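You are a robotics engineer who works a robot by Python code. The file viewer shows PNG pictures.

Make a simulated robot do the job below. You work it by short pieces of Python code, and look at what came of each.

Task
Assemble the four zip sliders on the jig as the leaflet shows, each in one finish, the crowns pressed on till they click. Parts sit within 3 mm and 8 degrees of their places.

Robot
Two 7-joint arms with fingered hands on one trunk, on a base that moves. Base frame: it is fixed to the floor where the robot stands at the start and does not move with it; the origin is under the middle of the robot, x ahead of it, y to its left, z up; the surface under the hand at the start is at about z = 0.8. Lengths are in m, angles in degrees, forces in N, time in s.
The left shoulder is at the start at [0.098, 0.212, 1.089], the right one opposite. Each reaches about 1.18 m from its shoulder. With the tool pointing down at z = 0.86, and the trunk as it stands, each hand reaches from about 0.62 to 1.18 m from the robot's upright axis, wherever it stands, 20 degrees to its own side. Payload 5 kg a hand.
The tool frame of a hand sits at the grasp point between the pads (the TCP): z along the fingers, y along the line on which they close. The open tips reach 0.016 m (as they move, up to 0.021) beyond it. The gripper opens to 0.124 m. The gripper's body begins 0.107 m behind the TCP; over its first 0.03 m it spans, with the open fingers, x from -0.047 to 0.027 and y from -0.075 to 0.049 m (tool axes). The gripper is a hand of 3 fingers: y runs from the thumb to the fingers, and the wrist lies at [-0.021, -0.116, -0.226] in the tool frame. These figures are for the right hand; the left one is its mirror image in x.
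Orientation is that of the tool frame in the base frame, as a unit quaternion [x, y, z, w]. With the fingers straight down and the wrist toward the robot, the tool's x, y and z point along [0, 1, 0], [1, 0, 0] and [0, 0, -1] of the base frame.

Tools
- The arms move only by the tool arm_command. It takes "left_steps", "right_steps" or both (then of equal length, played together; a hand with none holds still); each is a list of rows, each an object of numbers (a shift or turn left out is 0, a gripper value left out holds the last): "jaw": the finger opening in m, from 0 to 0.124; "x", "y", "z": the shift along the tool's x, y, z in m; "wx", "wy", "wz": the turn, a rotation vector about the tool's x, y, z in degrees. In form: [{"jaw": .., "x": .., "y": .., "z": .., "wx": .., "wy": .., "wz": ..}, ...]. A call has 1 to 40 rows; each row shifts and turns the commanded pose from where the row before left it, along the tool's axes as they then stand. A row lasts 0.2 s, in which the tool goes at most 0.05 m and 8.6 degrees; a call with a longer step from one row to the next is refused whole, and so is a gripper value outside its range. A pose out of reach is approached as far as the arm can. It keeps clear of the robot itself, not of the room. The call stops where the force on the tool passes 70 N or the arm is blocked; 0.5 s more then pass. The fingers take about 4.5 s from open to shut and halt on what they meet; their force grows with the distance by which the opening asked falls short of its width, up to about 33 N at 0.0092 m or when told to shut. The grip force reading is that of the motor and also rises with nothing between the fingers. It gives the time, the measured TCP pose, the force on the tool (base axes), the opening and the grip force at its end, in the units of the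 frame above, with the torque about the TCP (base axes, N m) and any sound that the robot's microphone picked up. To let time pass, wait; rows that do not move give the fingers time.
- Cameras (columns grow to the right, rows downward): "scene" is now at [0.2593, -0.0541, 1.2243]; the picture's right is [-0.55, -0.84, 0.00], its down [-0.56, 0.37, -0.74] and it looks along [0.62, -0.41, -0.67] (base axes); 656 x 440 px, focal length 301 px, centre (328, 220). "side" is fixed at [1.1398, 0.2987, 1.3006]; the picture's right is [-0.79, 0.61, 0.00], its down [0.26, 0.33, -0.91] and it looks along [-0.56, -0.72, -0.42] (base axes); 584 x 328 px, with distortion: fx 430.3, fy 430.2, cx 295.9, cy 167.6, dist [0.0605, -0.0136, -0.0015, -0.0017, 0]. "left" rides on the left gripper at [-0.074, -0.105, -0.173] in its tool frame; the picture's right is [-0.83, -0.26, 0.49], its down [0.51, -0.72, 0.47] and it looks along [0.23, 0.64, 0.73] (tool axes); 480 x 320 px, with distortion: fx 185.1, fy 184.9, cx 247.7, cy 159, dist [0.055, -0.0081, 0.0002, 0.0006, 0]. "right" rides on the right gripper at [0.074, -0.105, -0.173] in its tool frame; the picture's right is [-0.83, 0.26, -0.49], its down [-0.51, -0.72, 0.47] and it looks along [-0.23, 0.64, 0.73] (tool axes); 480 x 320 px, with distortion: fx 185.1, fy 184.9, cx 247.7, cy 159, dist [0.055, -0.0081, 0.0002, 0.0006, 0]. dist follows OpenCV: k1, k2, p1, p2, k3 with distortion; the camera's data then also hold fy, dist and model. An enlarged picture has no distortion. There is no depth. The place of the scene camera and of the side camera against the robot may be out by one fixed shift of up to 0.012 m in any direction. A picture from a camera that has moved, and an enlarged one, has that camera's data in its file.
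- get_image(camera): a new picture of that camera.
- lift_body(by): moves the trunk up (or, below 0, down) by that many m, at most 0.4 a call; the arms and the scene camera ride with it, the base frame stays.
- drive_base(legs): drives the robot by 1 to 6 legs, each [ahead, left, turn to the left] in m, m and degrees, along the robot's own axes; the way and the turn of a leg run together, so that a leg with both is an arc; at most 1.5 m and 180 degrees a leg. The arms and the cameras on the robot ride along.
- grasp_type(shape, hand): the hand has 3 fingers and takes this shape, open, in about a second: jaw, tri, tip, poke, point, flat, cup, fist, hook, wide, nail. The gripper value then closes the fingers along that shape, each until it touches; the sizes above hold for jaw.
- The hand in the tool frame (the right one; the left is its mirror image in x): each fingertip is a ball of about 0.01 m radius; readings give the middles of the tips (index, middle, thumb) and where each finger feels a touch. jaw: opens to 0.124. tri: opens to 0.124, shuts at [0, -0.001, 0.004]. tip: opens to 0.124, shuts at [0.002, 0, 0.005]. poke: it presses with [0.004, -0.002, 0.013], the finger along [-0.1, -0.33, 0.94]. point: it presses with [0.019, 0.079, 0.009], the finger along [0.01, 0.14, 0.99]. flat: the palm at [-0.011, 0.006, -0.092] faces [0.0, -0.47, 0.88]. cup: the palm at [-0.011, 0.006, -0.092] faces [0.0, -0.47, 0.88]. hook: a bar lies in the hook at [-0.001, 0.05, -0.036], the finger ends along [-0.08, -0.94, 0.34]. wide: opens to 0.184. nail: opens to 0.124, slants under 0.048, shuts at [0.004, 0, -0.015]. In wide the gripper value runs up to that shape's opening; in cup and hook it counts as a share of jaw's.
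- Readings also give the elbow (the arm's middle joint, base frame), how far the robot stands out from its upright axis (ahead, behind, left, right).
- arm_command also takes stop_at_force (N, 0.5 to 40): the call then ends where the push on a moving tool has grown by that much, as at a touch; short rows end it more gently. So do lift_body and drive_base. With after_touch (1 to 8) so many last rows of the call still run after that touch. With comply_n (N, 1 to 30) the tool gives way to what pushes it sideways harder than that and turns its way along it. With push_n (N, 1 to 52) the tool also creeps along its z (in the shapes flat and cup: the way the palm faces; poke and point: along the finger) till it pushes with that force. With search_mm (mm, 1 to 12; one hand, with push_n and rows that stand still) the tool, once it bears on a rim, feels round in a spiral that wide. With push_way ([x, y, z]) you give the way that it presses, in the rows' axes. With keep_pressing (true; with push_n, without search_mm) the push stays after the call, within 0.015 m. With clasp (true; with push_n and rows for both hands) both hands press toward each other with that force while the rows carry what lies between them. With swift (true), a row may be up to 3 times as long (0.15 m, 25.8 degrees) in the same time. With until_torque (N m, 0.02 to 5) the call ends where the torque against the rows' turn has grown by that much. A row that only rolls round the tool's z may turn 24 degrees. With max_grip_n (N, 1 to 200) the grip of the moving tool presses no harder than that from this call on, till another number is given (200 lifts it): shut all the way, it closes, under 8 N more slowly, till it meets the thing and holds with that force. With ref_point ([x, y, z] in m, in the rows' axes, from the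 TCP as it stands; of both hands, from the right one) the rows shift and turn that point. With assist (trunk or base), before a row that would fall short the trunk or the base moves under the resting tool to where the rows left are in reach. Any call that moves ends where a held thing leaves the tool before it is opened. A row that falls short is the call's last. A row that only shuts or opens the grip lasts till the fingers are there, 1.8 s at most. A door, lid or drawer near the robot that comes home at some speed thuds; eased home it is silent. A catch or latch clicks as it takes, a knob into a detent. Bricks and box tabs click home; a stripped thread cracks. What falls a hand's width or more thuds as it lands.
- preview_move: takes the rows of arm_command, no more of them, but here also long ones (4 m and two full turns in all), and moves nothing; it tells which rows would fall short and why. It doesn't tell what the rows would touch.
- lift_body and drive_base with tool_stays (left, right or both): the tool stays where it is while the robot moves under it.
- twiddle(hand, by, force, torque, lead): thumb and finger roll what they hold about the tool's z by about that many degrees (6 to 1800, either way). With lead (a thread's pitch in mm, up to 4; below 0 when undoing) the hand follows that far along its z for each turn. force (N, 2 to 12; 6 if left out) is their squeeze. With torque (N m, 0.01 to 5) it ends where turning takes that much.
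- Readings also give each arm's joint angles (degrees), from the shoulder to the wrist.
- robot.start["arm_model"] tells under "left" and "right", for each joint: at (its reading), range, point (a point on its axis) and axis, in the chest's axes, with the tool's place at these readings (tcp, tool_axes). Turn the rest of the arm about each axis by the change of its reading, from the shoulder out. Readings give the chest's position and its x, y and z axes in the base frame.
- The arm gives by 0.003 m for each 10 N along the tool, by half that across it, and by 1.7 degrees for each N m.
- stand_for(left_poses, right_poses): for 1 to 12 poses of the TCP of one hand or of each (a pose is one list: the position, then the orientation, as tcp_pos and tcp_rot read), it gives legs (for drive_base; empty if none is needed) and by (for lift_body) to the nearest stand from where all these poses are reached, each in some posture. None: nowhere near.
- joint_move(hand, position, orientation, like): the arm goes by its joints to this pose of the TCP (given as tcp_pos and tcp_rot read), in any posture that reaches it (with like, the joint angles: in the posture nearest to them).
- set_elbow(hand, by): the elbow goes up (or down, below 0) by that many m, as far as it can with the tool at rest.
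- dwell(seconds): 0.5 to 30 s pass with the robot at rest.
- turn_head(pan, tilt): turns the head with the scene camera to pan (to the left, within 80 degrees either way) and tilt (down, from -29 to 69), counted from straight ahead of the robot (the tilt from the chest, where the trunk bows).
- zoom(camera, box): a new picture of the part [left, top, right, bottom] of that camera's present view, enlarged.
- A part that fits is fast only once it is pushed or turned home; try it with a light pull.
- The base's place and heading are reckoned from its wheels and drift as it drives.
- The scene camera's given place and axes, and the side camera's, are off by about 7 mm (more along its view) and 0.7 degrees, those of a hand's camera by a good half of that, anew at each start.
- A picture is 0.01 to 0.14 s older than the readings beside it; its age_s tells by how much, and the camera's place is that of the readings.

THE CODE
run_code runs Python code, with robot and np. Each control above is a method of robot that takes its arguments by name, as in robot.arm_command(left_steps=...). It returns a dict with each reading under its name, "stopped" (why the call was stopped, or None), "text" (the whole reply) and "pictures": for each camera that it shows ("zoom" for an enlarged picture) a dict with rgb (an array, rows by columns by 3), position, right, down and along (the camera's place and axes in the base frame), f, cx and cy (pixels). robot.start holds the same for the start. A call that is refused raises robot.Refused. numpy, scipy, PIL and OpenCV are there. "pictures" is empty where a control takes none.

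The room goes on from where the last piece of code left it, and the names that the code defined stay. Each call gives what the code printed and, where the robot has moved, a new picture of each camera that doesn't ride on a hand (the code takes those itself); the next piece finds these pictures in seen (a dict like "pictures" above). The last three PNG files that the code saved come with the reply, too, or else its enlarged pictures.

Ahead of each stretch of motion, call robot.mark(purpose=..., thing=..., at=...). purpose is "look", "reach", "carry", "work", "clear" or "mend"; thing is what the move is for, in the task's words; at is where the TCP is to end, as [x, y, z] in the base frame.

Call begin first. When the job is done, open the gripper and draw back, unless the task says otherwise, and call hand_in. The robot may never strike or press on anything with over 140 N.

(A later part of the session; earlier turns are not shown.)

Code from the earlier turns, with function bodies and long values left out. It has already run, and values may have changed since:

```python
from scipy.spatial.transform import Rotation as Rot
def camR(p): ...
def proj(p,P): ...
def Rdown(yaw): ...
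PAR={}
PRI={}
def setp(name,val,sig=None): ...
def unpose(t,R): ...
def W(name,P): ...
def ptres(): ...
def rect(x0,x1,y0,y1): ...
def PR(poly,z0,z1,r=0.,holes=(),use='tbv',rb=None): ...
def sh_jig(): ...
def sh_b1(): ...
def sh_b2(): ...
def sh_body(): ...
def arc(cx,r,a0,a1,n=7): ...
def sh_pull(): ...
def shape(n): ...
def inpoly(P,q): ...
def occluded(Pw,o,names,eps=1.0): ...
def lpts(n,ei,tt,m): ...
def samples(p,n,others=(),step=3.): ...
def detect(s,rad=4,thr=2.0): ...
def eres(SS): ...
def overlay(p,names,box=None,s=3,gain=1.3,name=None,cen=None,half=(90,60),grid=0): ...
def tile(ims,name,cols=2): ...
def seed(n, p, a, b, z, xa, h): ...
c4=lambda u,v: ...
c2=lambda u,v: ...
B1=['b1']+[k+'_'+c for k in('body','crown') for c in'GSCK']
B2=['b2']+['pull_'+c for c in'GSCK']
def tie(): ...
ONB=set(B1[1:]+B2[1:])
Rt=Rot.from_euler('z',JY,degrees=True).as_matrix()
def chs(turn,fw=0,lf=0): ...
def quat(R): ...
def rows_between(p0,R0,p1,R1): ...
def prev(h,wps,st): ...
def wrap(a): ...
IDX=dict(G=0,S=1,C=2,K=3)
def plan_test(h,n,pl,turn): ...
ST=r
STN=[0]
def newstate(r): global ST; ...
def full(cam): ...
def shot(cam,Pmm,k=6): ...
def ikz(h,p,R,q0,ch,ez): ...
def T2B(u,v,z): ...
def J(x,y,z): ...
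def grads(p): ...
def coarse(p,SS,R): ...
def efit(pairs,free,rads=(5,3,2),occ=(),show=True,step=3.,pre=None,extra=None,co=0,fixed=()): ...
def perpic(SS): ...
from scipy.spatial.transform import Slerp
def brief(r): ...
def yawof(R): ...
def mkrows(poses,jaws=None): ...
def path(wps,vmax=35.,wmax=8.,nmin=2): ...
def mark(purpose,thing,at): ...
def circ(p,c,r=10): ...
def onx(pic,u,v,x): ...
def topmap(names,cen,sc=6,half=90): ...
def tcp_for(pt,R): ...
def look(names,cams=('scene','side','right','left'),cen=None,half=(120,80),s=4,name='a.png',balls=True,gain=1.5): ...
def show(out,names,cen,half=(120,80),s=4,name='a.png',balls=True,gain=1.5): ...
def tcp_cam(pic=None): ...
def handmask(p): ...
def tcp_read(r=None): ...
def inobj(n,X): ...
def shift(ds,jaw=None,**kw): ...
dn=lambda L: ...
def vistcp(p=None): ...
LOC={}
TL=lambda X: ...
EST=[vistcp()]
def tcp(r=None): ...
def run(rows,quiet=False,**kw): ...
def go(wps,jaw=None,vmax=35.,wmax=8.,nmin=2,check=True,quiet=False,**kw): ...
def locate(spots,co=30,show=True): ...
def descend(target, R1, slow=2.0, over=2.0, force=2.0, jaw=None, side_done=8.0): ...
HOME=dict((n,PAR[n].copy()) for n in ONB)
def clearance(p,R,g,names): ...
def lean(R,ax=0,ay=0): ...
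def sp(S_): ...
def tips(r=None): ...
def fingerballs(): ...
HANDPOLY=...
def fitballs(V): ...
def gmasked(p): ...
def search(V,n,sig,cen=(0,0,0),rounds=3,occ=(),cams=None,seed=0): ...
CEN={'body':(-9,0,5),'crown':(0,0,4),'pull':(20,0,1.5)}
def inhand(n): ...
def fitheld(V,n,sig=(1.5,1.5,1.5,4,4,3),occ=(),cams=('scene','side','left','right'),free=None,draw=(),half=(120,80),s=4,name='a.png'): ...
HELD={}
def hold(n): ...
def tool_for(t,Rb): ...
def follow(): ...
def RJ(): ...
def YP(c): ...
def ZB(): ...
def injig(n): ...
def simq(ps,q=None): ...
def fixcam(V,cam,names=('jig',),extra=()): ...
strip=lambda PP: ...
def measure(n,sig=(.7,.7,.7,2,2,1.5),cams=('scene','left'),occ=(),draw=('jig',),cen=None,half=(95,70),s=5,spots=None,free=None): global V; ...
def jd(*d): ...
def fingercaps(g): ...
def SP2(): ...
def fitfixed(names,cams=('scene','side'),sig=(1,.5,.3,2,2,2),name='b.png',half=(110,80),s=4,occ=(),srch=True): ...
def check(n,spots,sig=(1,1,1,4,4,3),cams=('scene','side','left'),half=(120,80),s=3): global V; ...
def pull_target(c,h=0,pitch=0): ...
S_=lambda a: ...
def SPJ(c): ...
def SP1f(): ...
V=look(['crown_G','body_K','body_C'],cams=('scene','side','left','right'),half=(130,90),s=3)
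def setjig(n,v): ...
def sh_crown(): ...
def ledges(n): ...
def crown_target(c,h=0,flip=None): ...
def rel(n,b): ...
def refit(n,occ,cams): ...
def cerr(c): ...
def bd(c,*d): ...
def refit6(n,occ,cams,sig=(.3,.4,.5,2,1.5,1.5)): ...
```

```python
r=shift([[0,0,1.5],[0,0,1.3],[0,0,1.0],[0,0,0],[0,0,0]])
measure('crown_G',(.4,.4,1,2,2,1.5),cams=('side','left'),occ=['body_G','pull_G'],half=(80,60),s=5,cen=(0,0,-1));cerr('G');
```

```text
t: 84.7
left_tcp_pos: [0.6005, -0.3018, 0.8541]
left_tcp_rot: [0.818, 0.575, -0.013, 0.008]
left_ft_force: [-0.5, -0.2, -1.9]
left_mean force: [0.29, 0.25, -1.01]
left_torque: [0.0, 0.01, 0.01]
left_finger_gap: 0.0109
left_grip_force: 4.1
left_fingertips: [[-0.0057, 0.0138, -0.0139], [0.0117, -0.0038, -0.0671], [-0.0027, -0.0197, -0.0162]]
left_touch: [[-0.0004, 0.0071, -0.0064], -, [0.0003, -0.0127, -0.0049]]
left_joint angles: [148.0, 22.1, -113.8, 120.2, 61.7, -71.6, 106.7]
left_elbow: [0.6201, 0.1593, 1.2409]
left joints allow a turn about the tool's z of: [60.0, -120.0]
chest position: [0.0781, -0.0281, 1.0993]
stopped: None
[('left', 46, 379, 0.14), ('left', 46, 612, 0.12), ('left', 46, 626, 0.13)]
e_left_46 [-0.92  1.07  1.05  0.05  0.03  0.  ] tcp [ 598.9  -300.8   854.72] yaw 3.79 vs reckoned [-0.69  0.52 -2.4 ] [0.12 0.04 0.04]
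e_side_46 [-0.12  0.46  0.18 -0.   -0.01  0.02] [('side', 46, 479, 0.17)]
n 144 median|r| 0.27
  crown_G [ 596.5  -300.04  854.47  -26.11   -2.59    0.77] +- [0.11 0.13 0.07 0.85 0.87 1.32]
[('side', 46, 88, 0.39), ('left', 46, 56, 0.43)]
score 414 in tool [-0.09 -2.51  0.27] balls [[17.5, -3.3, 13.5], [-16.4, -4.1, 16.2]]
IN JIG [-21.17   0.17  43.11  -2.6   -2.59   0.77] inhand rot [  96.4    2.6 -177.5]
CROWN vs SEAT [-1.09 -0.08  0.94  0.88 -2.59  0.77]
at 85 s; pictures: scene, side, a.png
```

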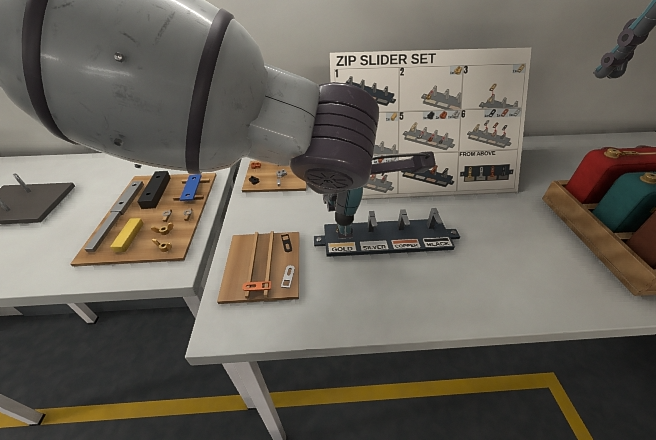

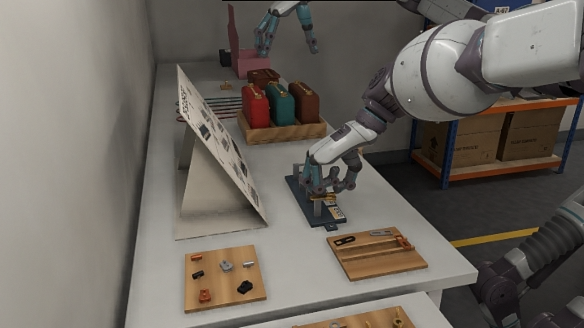

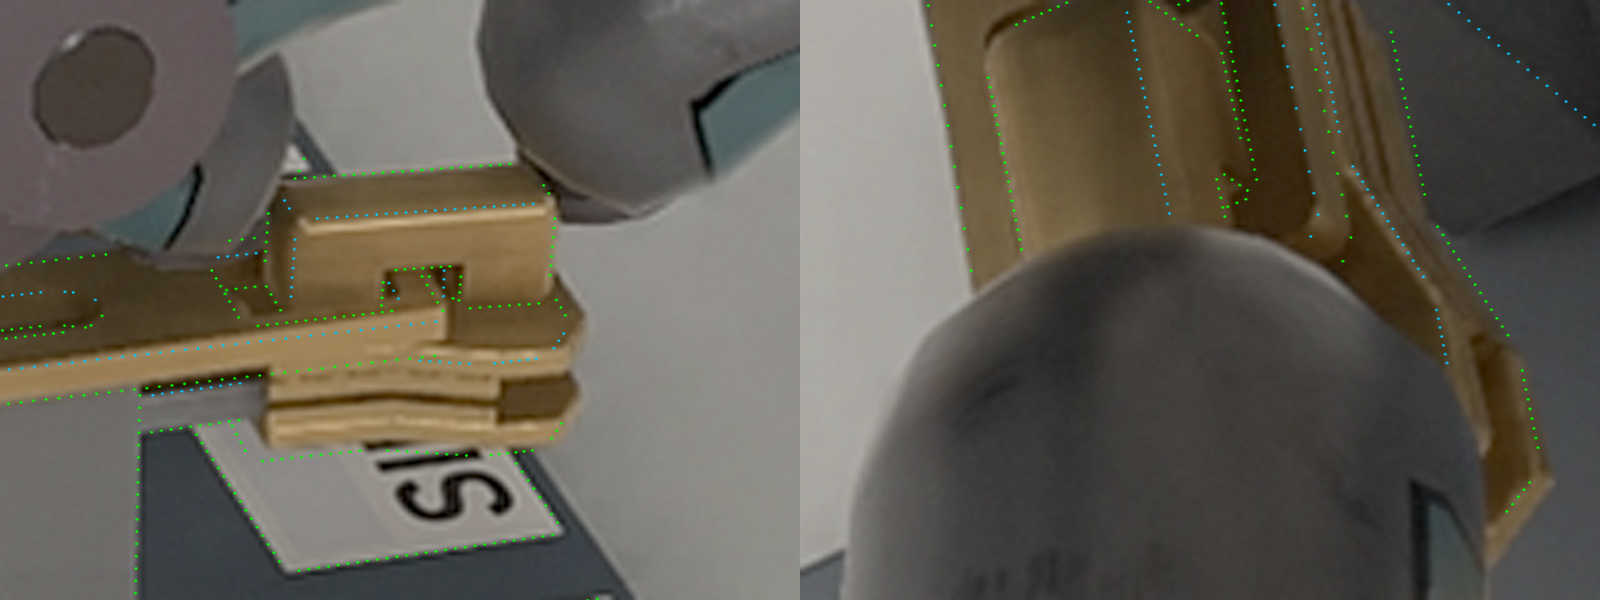

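```python
r=shift([jd(.6,0,-.8),jd(.6,0,-.5)],quiet=True)
p,R=tcp();mark('clear','gold crown',p+[0,0,20])
r=run([dict(jaw=0.021)],quiet=True);HELD.clear()
BM=np.array([-6.7,-0.8,-1.0])   # mouth's bottom centre in the tool frame for the narrow grip
others=lambda n:[m for m in B1[1:]+B2[1:] if m in ONB and m!=n]
for ln in(0,-2,-3):
    R1=lean(Rdown(PAR['body_S'][3]+93),ln);p1=W('body_S',[0,0,0])-R1@BM;print(ln,[clearance(p1,R1,g,others('body_S')) for g in(21,8)])
R1=lean(Rdown(PAR['body_S'][3]+93),-2.5);p1=W('body_S',[0,0,0])-R1@BM
sl=Slerp([0,1],Rot.from_matrix([R,R1]))
wps=[(p+[0,0,16],R),(p*.6+p1*.4+jd(-10,25,45),S_(.4)),(p1+jd(-8,0,32),R1),(p1+[0,0,15],R1)]
def roomclear(ps):
    # least distance of wrist, hand camera and fingers to the leaflet and the wall (mm)
    out=[]
    for pt,rad in(((21,-116,-226),60),((-74,-105,-173),25),((0,55,-50),15),((15,40,-100),25)):
        m=1e9
        for p_,R_ in ps:
            X=(p_+R_@np.array(pt))@Rt;a=np.array([808,800.]);d=np.array([144,266.]);t=np.clip((X[[0,2]]-a)@d/(d@d),0,1);q=a+d*t
            m=min(m,np.linalg.norm([X[0]-q[0],max(0,X[1]+24),X[2]-q[1]])-rad,1065-X[0]-rad)
        out.append(round(m))
    return out
def plan(wps):
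    ps=path(wps);o=simq(ps);print('room',roomclear(ps),'q',np.round(o[-1][0]),'min elbow z',round(min(e[2] for q,e,ok in o),2),all(ok for q,e,ok in o));return min(roomclear(ps))>10
mark('reach','silver slider body',p1)
if plan(wps):
    go(wps)
    def SPB(n): return sp([(W('b1',[x,y,0]),3.5,B1) for x,y in((-35,40),(-35,-40),(35,40),(35,-40))])
    _=locate(SPB(0));V=look(['body_S','crown_K','crown_S'],cams=('side','left'),half=(130,90),s=3);print(inobj('body_S',fitballs(V)),tcp()[0]-p1)
```

```text
0 [{'crown_K': -0.4}, {'crown_K': 1.2}]
-2 [{'crown_K': 1.0}, {'crown_K': 2.6}]
-3 [{'crown_K': 1.6}, {'crown_K': 3.3}]
room [90, 34, 82, 98] q [ 141.   19. -118.   86.   65.  -71.  101.] min elbow z 1.19 True
t: 89.7
left_tcp_pos: [0.8657, -0.2851, 0.826]
left_tcp_rot: [0.672, 0.74, 0.017, 0.016]
left_ft_force: [0.0, 0.8, -1.0]
left_torque: [-0.02, -0.06, -0.02]
left_finger_gap: 0.021
left_grip_force: 0.1
left_fingertips: [[-0.0043, 0.0201, -0.0145], [0.0127, -0.0044, -0.0568], [-0.0031, -0.0205, -0.0162]]
left_joint angles: [141.0, 19.0, -117.4, 85.5, 64.7, -71.5, 100.3]
left_elbow: [0.6328, 0.1294, 1.1895]
left joints allow a turn about the tool's z of: [170.0, -110.0]
chest position: [0.0776, -0.0287, 1.0994]
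stopped: None
rows 10 read err mm [ 0.63 -1.66  2.8 ] deg [-0.01 -0.25 -0.15]
[('left', 49, 60, 0.65), ('left', 49, 91, 0.65), ('left', 49, 188, 0.4), ('left', 49, 218, 0.51)]
e_left_49 [-0.67  0.14  0.26 -0.19 -0.2  -0.09] tcp [ 865.28 -287.78  826.23] yaw 28.97 vs reckoned [ 0.67 -2.25  3.14] [-0.2  -0.44 -0.24]
[[ -0.1789  20.1889  31.9295]
 [ -0.5851 -20.8475  32.3144]] [ 0.672  -2.2497 18.1404]
at 90 s; pictures: scene, side, a.png
```

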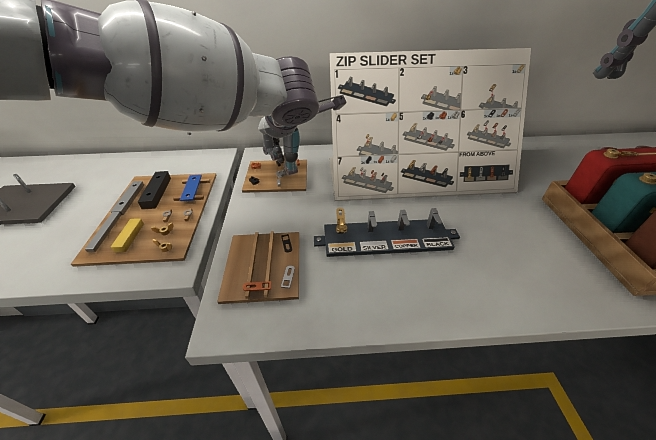

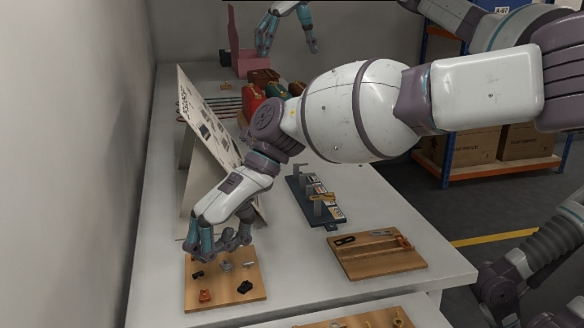

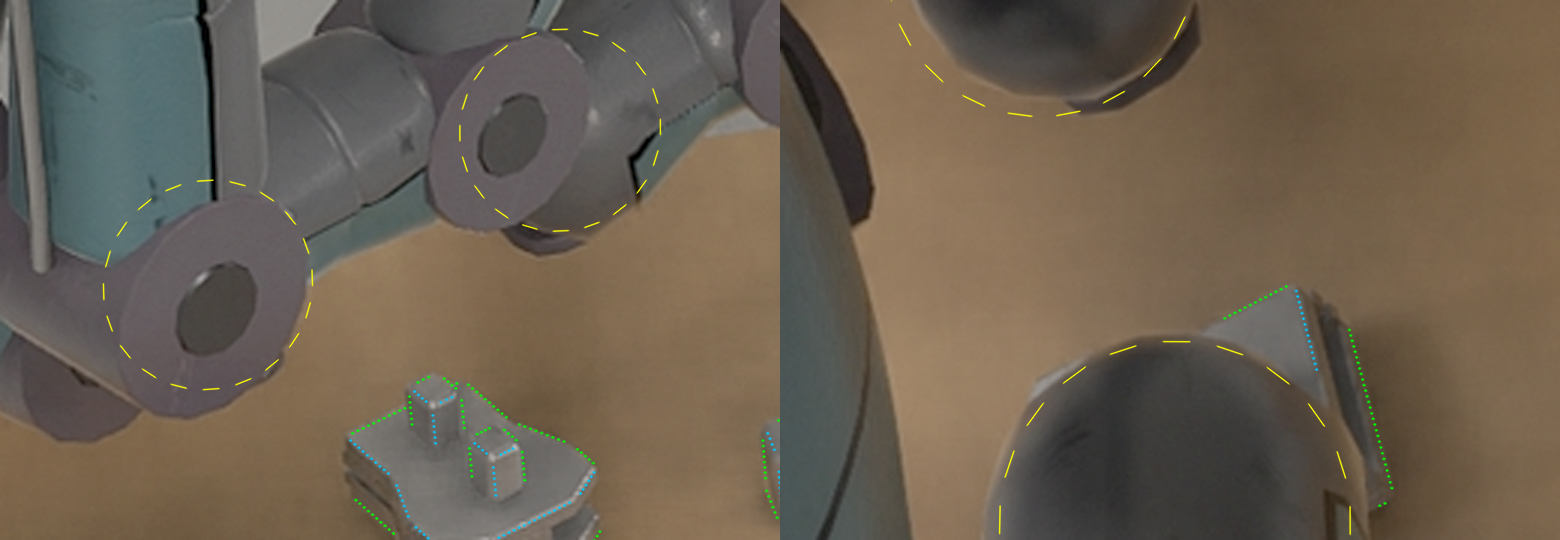

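```python
setjig('body_G',[-8.2,-.5,34.49,-3.5,0,0]);PAR['crown_G'][:]=unpose(*crown_target('G',0))
_=fitfixed(['body_G','crown_G','pull_G'],sig=(.5,.4,.2,1,1,1.5),half=(100,85),s=4);cerr('G')
def visible_spots(extra=()):
    f=full('left');out=[]
    cand=[(W('b1',[x,y,0]),3.5,B1) for x,y in((-35,40),(-35,-40),(35,40),(35,-40))]+[(J(-20,y,20),4,['jig']) for y in(75,0,-75)]+[(W('b2',[x,-20,0]),3.5,B2) for x in(-35,35)]
    for c,z,n in sp(cand):
        q=(c/1000-f['position'])@camR(f)
        if q[2]<.05 or np.linalg.norm(q)>.45 or abs(q[0]/q[2])>1.25 or abs(q[1]/q[2])>.85:continue
        uv=proj(f,c/1000)
        if not inpoly(np.array(HANDPOLY,float)-[12,0],uv)[0]:out.append((c,z,n))
    return out
_=locate(visible_spots());V=look(['body_S'],cams=('scene','side','left'),cen=W('body_S',[-10,0,5]),name='c.png');o=PAR['body_S'].copy()
efit([(V[c],['body_S']) for c in('scene','side','left')],{'body_S':[0,1,3]},(3,2,1.5),step=2);print(PAR['body_S']-o)
show(V,['body_S'],W('body_S',[-10,0,5]),(80,55),3,'c.png',balls=False)
```

```text
e_scene_49 [ 0.18  0.13 -0.04 -0.01  0.01 -0.01] [('scene', 49, 539, 0.15)]
e_side_49 [ 0.19 -0.07 -0.22  0.02  0.05  0.02] [('side', 49, 826, 0.18)]
[('scene', 49, 97, 0.24), ('side', 49, 51, 0.24)]
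body_G IN JIG [-8.13 -0.63 34.43 -3.22  0.21  0.21]
[('scene', 49, 96, 0.4), ('side', 49, 93, 0.39)]
crown_G IN JIG [-19.94   0.25  42.78  -2.28   0.58   2.39]
[('scene', 49, 263, 0.27), ('side', 49, 231, 0.12)]
pull_G IN JIG [-20.91   0.66  42.29  -2.52   0.1   -0.32]
CROWN vs SEAT [0.13 0.25 0.62 0.94 0.37 2.18]
[('left', 49, 68, 0.28), ('left', 49, 163, 0.42), ('left', 49, 193, 0.45)]
e_left_49 [-0.27  0.17  0.06 -0.21 -0.16 -0.07] tcp [ 865.55 -287.77  825.93] yaw 28.98 vs reckoned [ 0.27  0.01 -0.29] [-0.02  0.03  0.02]
n 355 median|r| 0.28
  body_S [ 864.51 -292.28  809.05  -87.81    0.      0.  ] +- [0.07 0.05 0.35]
[ 0.0916  0.0048  0.     -0.4009  0.      0.    ]
at 90 s; pictures: b.png, c.png
```

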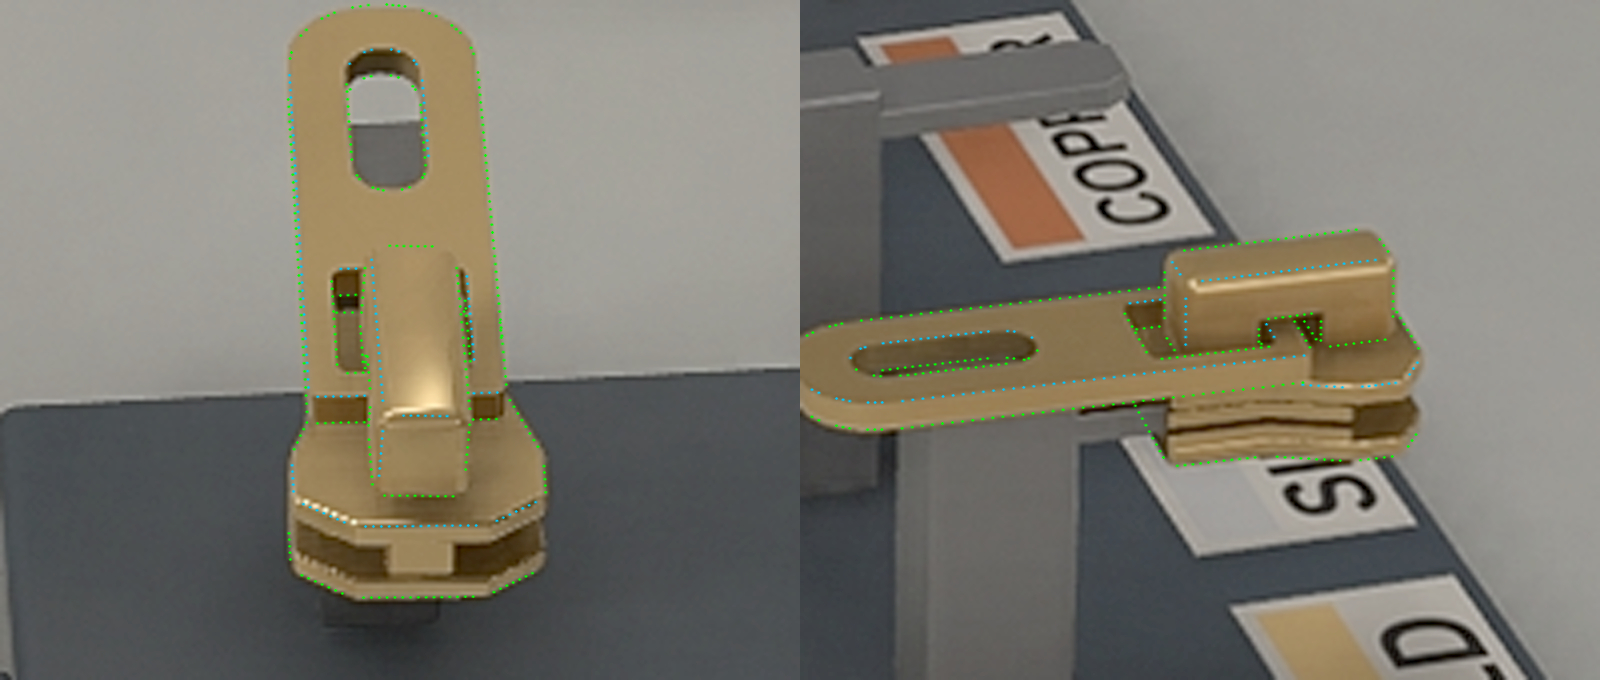

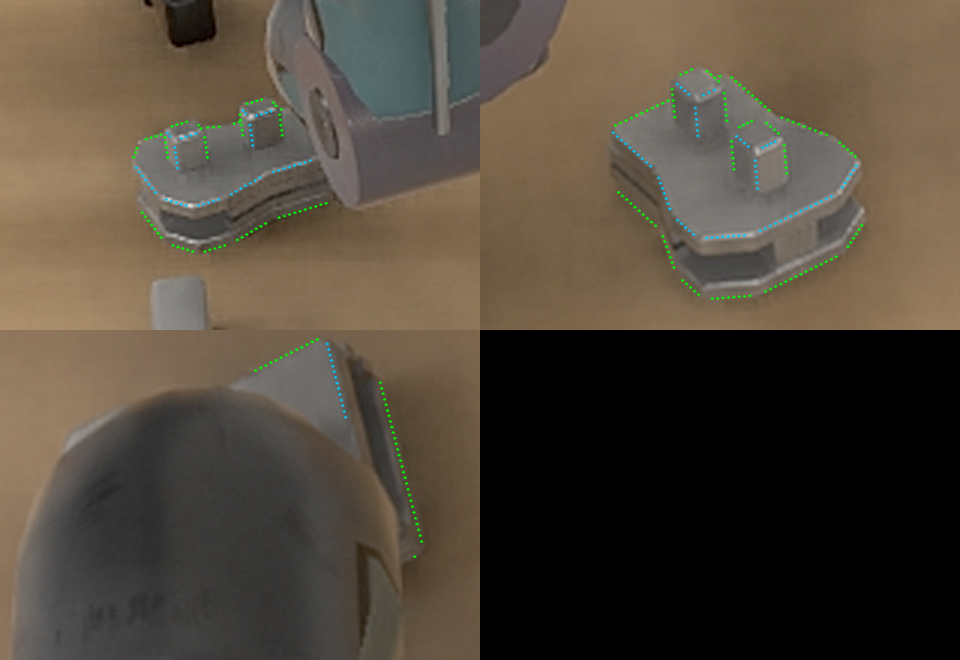

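```python
def pick(n,p1,R1,thing,dest,force=5,lift=18):
    mark('reach',thing,p1)
    go([(p1+[0,0,9],R1),(p1,R1)],vmax=4.5,quiet=True,stop_at_force=4)
    if ST['stopped']:return False
    r=run([dict(jaw=0.0),dict(jaw=0.0)],max_grip_n=force,quiet=True);print({k:r.get(k) for k in('left_touch','left_finger_gap','left_grip_force','left_mean force')})
    ONB.discard(n);HOME[n]=PAR[n].copy();hold(n);HELD['t']=HELD['t']+[0,-1.3,0]
    mark('carry',thing,dest)
    r=shift([[0,0,3],[0,0,(lift-3)/2],[0,0,(lift-3)/2]]);return not r['stopped']
R1=lean(Rdown(PAR['body_S'][3]+93),-2.5);p1=W('body_S',[0,0,-.2])-R1@BM
pick('body_S',p1,R1,'silver slider body',J(-14,30,34))
check('body_S',visible_spots(),(1.2,1,1,4,4,3))
```

```text
rows 6 read err mm [ 0.46 -0.44 -1.07] deg [0.05 0.27 0.4 ]
{'left_touch': [[-0.0006, 0.0061, -0.0075], None, [-0.0006, -0.0086, -0.008]], 'left_finger_gap': 0.0076, 'left_grip_force': 5.4, 'left_mean force': [0.02, 0.03, 0.87]}
t: 93.8
left_tcp_pos: [0.8655, -0.2828, 0.8249]
left_tcp_rot: [0.671, 0.741, 0.015, 0.013]
left_ft_force: [-0.4, -0.6, 0.2]
left_torque: [0.0, 0.0, 0.0]
left_finger_gap: 0.007
left_grip_force: 3.1
left_fingertips: [[-0.0057, 0.0119, -0.0144], [0.0118, -0.0042, -0.066], [-0.003, -0.0173, -0.0175]]
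left_touch: [[-0.0002, 0.0045, -0.0069], -, [0.0021, -0.0087, -0.0069]]
left_joint angles: [141.2, 19.2, -117.5, 85.8, 65.2, -71.6, 100.0]
left_elbow: [0.6306, 0.1305, 1.19]
left joints allow a turn about the tool's z of: [170.0, -110.0]
chest position: [0.0772, -0.0273, 1.0972]
stopped: None
[('left', 52, 56, 0.61), ('left', 52, 150, 0.4), ('left', 52, 178, 0.46)]
e_left_52 [-0.91 -0.68 -0.03 -0.19 -0.13 -0.09] tcp [ 864.5  -284.83  824.95] yaw 28.99 vs reckoned [-0.25  0.69 -0.94] [-0.13  0.1   0.19]
n 402 median|r| 0.23
  body_S [ 862.19 -290.61  826.12  -90.6     4.08    1.61] +- [0.07 0.05 0.07 0.26 0.26 0.3 ]
[('scene', 52, 82, 0.43), ('side', 52, 180, 0.3), ('left', 52, 140, 0.28)]
score 1012 in tool [-5.53 -2.79 -1.28] balls [[-2.2, 15.0, 12.6], [-2.4, -14.3, 15.2]]
inhand rot [-173.8   -3.9  179.2]
at 94 s; pictures: scene, side, a.png
```

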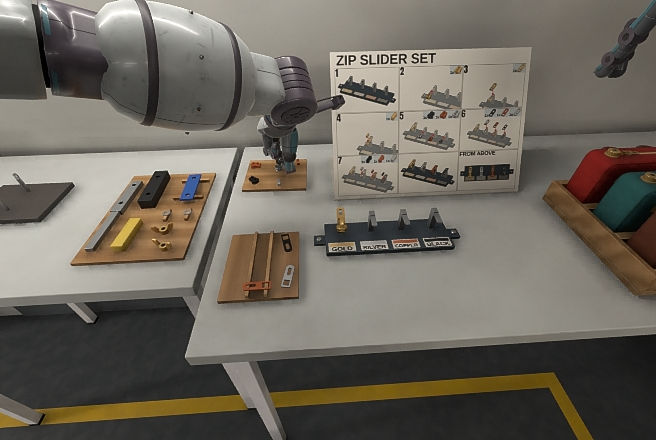

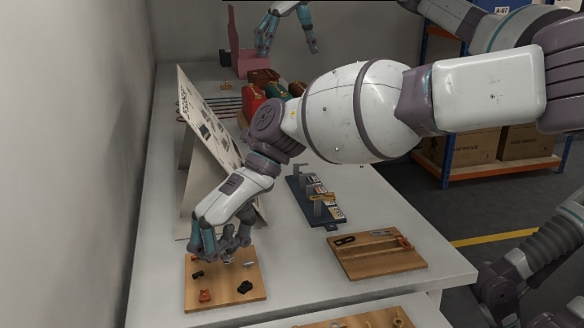

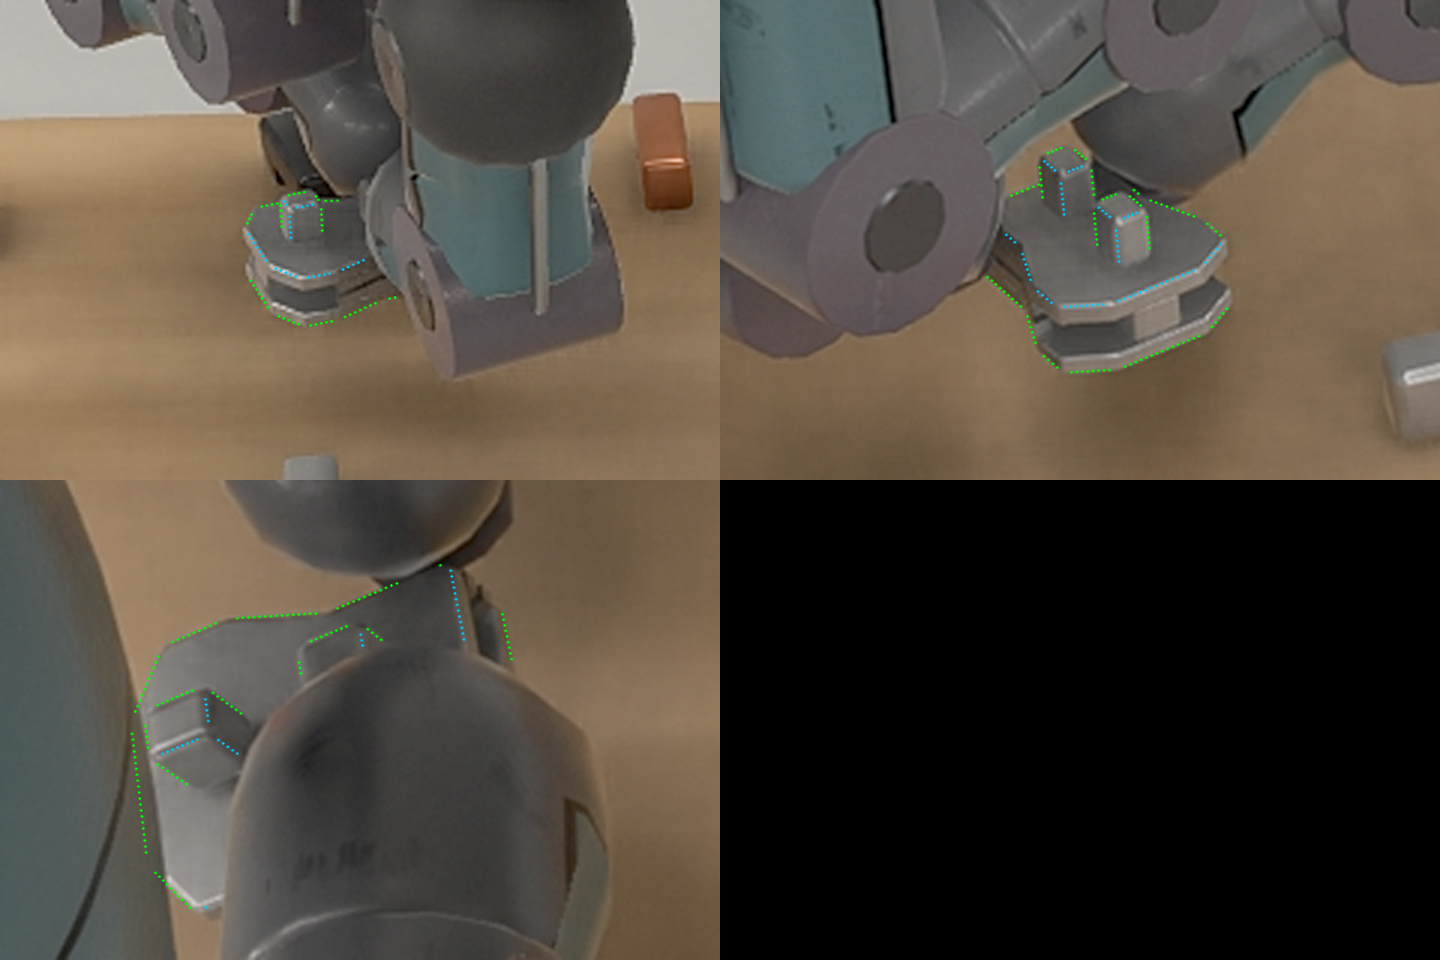

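```python
def done_parts(c): return [m for m in PLACED if abs(IDX[m[-1]]-IDX[c])<=2]
PLACED=['body_G','pull_G','crown_G']
def locate(spots,co=30,show=True):
    k='e_left_%d'%STN[0];setp(k,[0]*6,[1,1,1,.15,.15,.15])
    PP=[(handmask(shot('left',c,z)),list(n)) for c,z,n in spots]
    SS=efit(PP,{k:None},(6,4,3,2),co=co,show=False,occ=PLACED);LOC[STN[0]]=PP;old=tcp();EST[0]=vistcp()
    if show:perpic(SS);print(k,np.round(PAR[k],2),'yaw',round(yawof(tcp()[1]),2),'vs reckoned (jig axes)',np.round((tcp()[0]-old[0])@RJ(),2),np.round(Rot.from_matrix(tcp()[1]@old[1].T).as_rotvec(degrees=True)@RJ(),2))
    return PP
def fixcam(V,cam,names=('jig',),extra=()):
    k='e_%s_%d'%(cam,STN[0]);setp(k,[0]*6,{'scene':[.7,.7,.7,.1,.1,.1],'right':[1,1,1,.15,.15,.15],'side':[.3,.3,.3,.03,.03,.03]}[cam])
    PP=[(V[cam],list(names))]
    for c in extra:
        q=shot(cam,c);q['balls']=fingerballs();PP.append((q,list(names)))
    SS=efit(PP,{k:None},(3,2,1.5),co=8 if cam!='right' else 15,show=False,occ=PLACED+([HELD['n']] if HELD else []));print(k,np.round(PAR[k],2),end=' ');perpic(SS);return PP
pe,Re=tool_for(J(-35,YP('S'),ZB()),RJ());p,R=tcp();print(pe@Rt,yawof(Re))
sl=Slerp([0,1],Rot.from_matrix([R,Re]))
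wps=[(p+jd(-25,0,35),S_(.05)),(T2B(740,0,892),S_(.45)),(pe+jd(-3,12,32),S_(.92)),(pe,Re)]
if plan(wps):
    mark('carry','silver slider body',pe);go(wps,vmax=28,wmax=7)
    measure('body_S',(.8,.8,.8,3,3,2))
```

```text
[647.299  -94.1326 844.5374] 96.22682470664836
room [103, 47, 97, 105] q [ 163.  -14. -132.   92.  126.  -84.  171.] min elbow z 1.2 True
t: 97.4
left_tcp_pos: [0.5565, -0.3437, 0.8444]
left_tcp_rot: [0.151, 0.988, 0.0, 0.033]
left_ft_force: [-0.1, 0.1, 0.1]
left_torque: [0.0, 0.0, -0.02]
left_finger_gap: 0.0064
left_grip_force: 2.8
left_fingertips: [[-0.0057, 0.0119, -0.0144], [0.0116, -0.0043, -0.0691], [-0.0035, -0.0172, -0.0161]]
left_touch: [[-0.0007, 0.0047, -0.0061], -, [0.0005, -0.0092, -0.0062]]
left_joint angles: [161.4, -12.9, -130.8, 92.1, 124.1, -85.7, 172.3]
left_elbow: [0.4872, -0.0913, 1.3316]
left joints allow a turn about the tool's z of: [160.0, -10.0]
chest position: [0.0775, -0.0279, 1.0986]
stopped: None
rows 15 read err mm [-0.17  0.65 -0.33] deg [ 0.16  0.13 -0.12]
[('left', 53, 393, 0.12), ('left', 53, 385, 0.17), ('left', 53, 382, 0.15)]
e_left_53 [ 0.34  0.2  -0.31  0.02  0.06 -0.02] yaw 96.09 vs reckoned (jig axes) [-0.35  0.86 -0.56] [ 0.09  0.25 -0.14]
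e_scene_53 [ 0.28 -0.13 -0.05  0.01  0.02 -0.  ] [('scene', 53, 503, 0.1), ('scene', 53, 605, 0.13)]
n 271 median|r| 0.24
  body_S [ 559.5  -348.36  844.58  -21.69    1.75    0.75] +- [0.08 0.09 0.09 0.29 0.39 0.34]
[('scene', 53, 177, 0.42), ('left', 53, 94, 0.22)]
score 617 in tool [-5.02 -2.49 -0.3 ] balls [[-1.3, 14.2, 13.9], [-2.2, -14.2, 15.5]]
IN JIG [-35.83   1.11  33.22   1.82   1.75   0.75] inhand rot [-175.8   -5.5 -180. ]
at 97 s; pictures: scene, side, a.png
```

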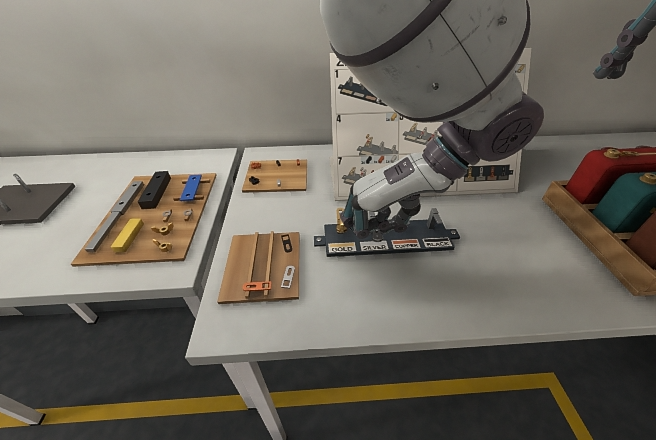

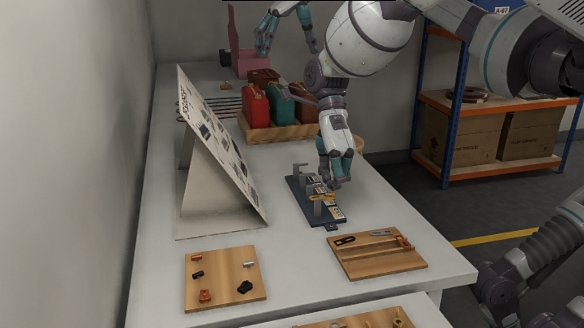

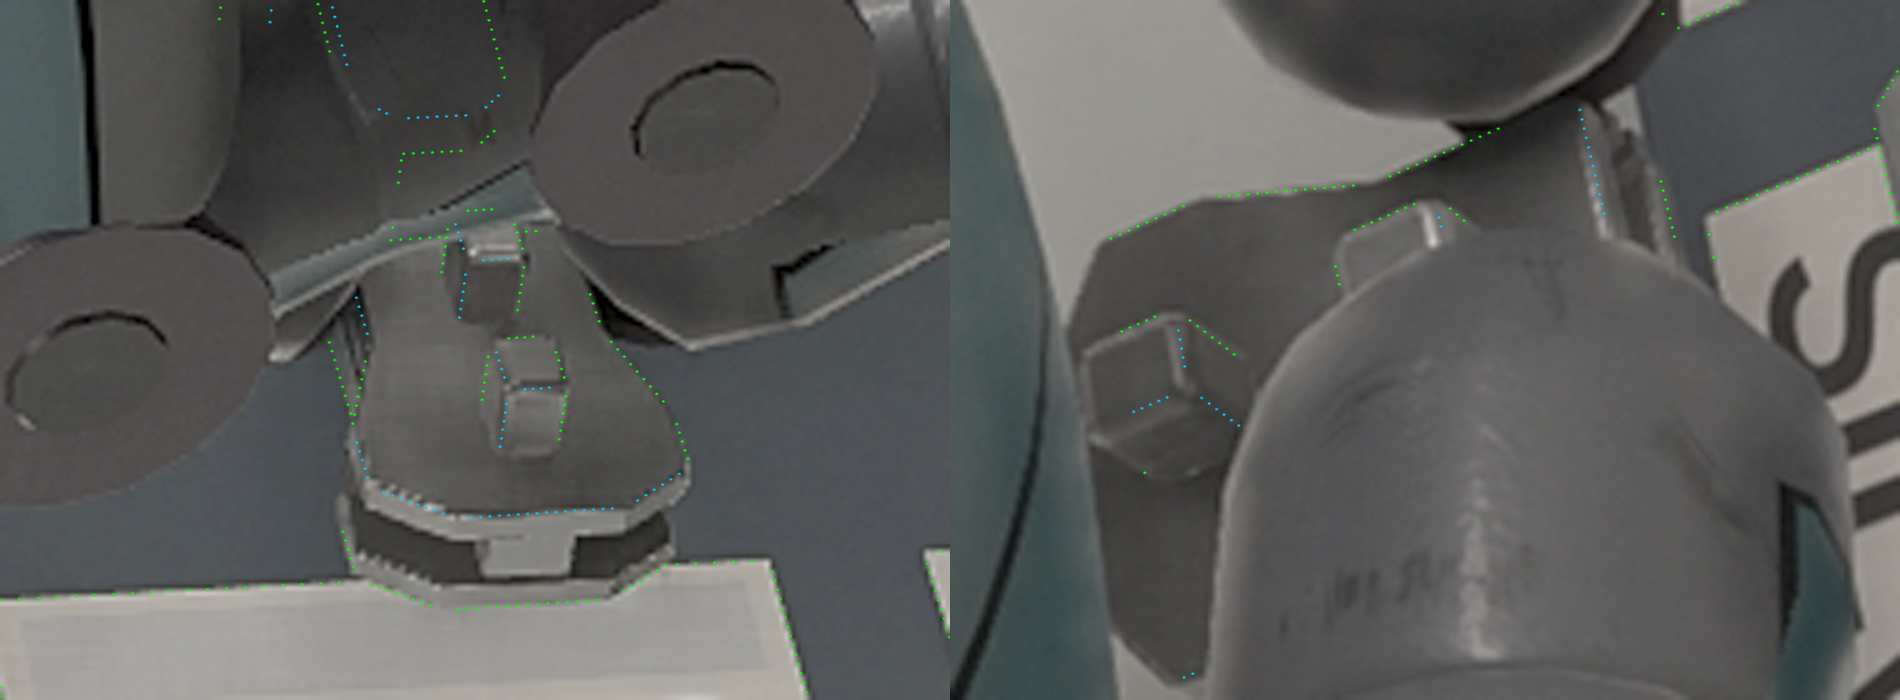

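```python
def body_to(c,x,**kw):
    pe,Re=tool_for(J(x,YP(c),ZB()),RJ());return go([(pe,Re)],vmax=5,wmax=4,quiet=True,**kw)
body_to('S',-26.8);measure('body_S',(.5,.5,.5,2,2,1.5),half=(85,65),s=4)
```

```text
rows 4 read err mm [-1.27 -1.41  0.32] deg [ 0.2  -0.    0.11]
[('left', 54, 328, 0.09), ('left', 54, 364, 0.15), ('left', 54, 315, 0.14)]
e_left_54 [ 0.53  2.19 -0.1   0.06  0.   -0.03] yaw 94.36 vs reckoned (jig axes) [-1.03  0.6   0.33] [0.23 0.1  0.08]
e_scene_54 [ 0.17  0.02  0.03  0.    0.02 -0.  ] [('scene', 54, 497, 0.11), ('scene', 54, 614, 0.12)]
n 258 median|r| 0.18
  body_S [ 566.53 -351.85  846.47  -24.39   -0.12    0.04] +- [0.09 0.08 0.1  0.29 0.42 0.36]
[('scene', 54, 161, 0.32), ('left', 54, 97, 0.25)]
score 598 in tool [-4.86 -2.38 -0.28] balls [[-0.9, 13.6, 14.6], [-2.2, -14.1, 15.0]]
IN JIG [-27.99   0.71  35.12  -0.88  -0.12   0.04] inhand rot [-174.8   -5.2  179.7]
at 99 s; pictures: scene, side, a.png
```

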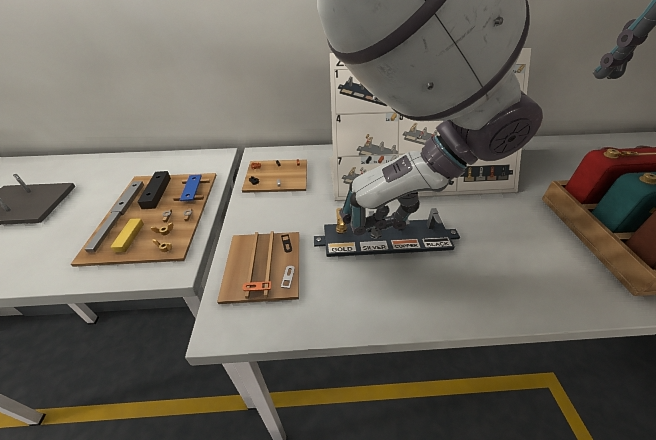

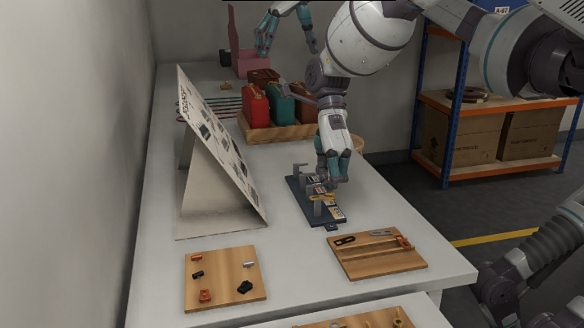

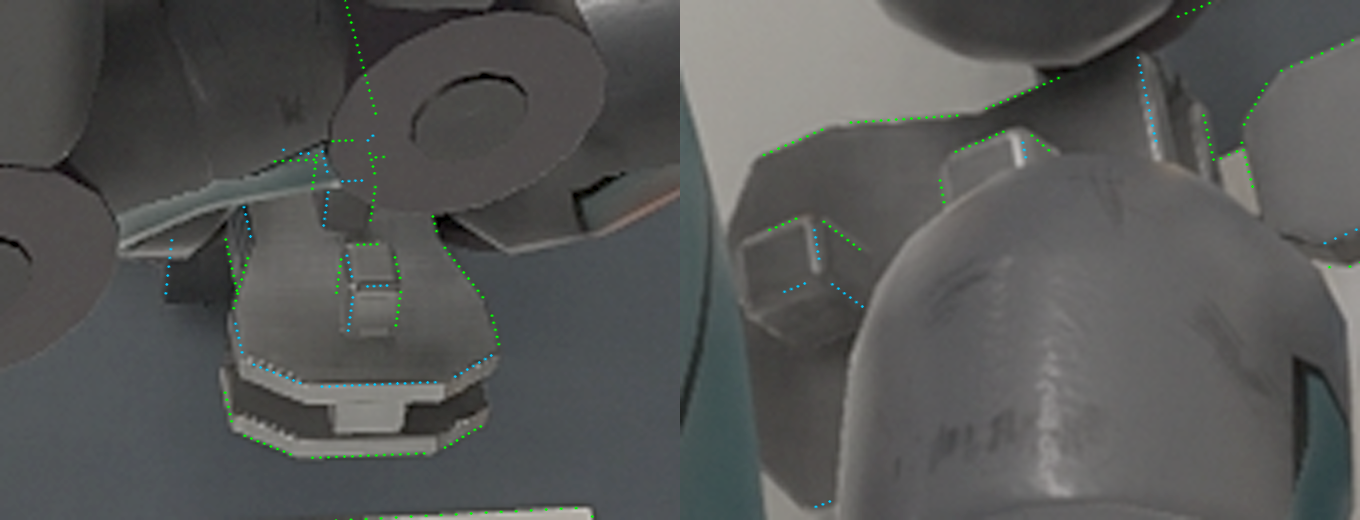

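```python
mark('work','silver slider body',tcp()[0]+jd(20,0,0))
r=shift([jd(1.4,-.55,-.2),jd(1.3,0,0),jd(1.2,0,0),jd(1,0,0)],stop_at_force=3,quiet=True)
measure('body_S',(.9,.4,.4,1.5,1.5,1),half=(85,65),s=4)
```

```text
[('left', 55, 313, 0.11), ('left', 55, 358, 0.14), ('left', 55, 298, 0.14)]
e_left_55 [-0.06  1.78 -0.8  -0.01 -0.05 -0.05] yaw 94.33 vs reckoned (jig axes) [ 0.52 -0.54  0.6 ] [-0.05 -0.11 -0.03]
e_scene_55 [ 0.12 -0.06  0.01  0.    0.01 -0.  ] [('scene', 55, 514, 0.1), ('scene', 55, 624, 0.13)]
n 242 median|r| 0.18
  body_S [ 570.97 -354.89  846.78  -24.06    0.51   -0.48] +- [0.11 0.1  0.11 0.3  0.49 0.36]
[('scene', 55, 155, 0.31), ('left', 55, 87, 0.27)]
score 555 in tool [-4.71 -2.29 -0.19] balls [[-0.8, 13.4, 15.0], [-2.3, -14.2, 15.0]]
IN JIG [-22.71  -0.31  35.43  -0.55   0.51  -0.48] inhand rot [-175.2   -6.   179.3]
at 100 s; pictures: scene, side, a.png
```

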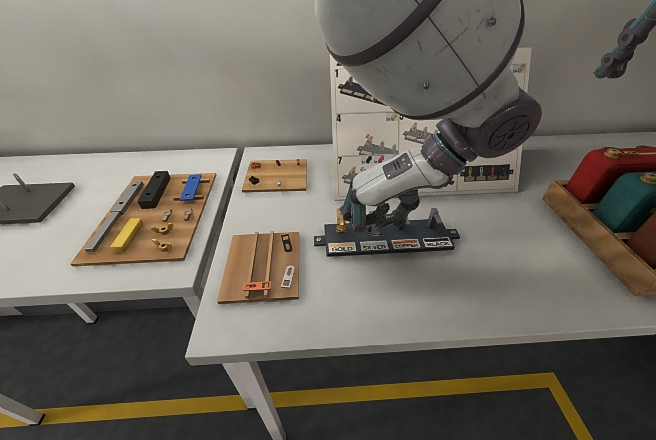

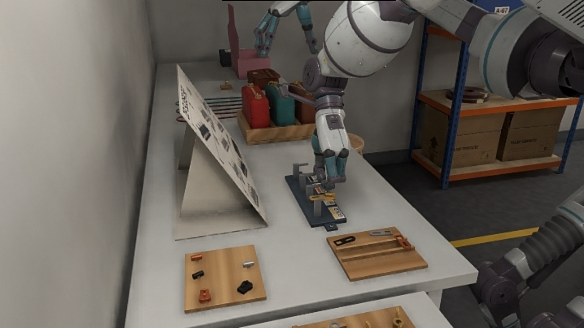

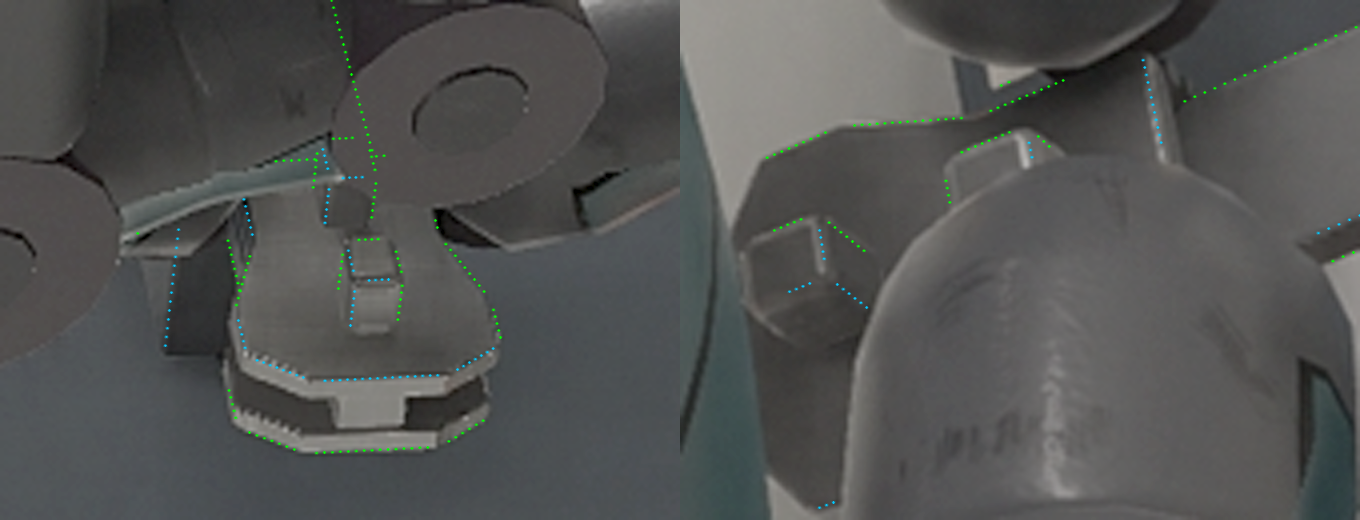

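```python
r=shift([jd(1.5,.2,-.45)]+[jd(2.2,0,0)]*5+[jd(1.5,0,0),jd(1.2,0,0)],stop_at_force=5)
measure('body_S',(1.2,.4,.4,1.5,1.5,1),half=(85,65),s=4)
```

```text
t: 101.6
left_tcp_pos: [0.5825, -0.3567, 0.8458]
left_tcp_rot: [0.167, 0.985, -0.009, 0.046]
left_ft_force: [-0.5, 0.2, -0.5]
left_torque: [0.02, 0.04, 0.03]
left_finger_gap: 0.0062
left_grip_force: 2.9
left_fingertips: [[-0.0057, 0.0119, -0.0144], [0.0124, -0.0039, -0.0649], [-0.0018, -0.0165, -0.0159]]
left_touch: [[0.0001, 0.0045, -0.0057], -, [0.0002, -0.0088, -0.0061]]
left_joint angles: [157.3, -10.3, -127.8, 89.5, 117.3, -88.9, 172.2]
left_elbow: [0.5128, -0.0809, 1.3077]
left joints allow a turn about the tool's z of: [360.0, -20.0]
chest position: [0.0776, -0.03, 1.0993]
stopped: None
[('left', 56, 208, 0.14), ('left', 56, 325, 0.12), ('left', 56, 238, 0.18)]
e_left_56 [-0.22  1.07  0.21 -0.03 -0.04  0.02] yaw 94.35 vs reckoned (jig axes) [-0.34 -0.23 -0.15] [-0.02  0.02  0.02]
e_scene_56 [ 0.18  0.    0.08  0.01  0.02 -0.  ] [('scene', 56, 534, 0.11), ('scene', 56, 657, 0.12)]
n 248 median|r| 0.23
  body_S [ 584.07 -360.47  845.96  -23.41    1.81   -0.89] +- [0.12 0.11 0.12 0.32 0.51 0.38]
[('scene', 56, 161, 0.37), ('left', 56, 87, 0.31)]
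score 543 in tool [-4.08 -2.11 -0.03] balls [[-0.7, 13.2, 15.2], [-2.8, -14.1, 14.8]]
IN JIG [-8.47 -0.2  34.6   0.1   1.81 -0.89] inhand rot [-175.8   -7.3  178.9]
at 102 s; pictures: scene, side, a.png
```

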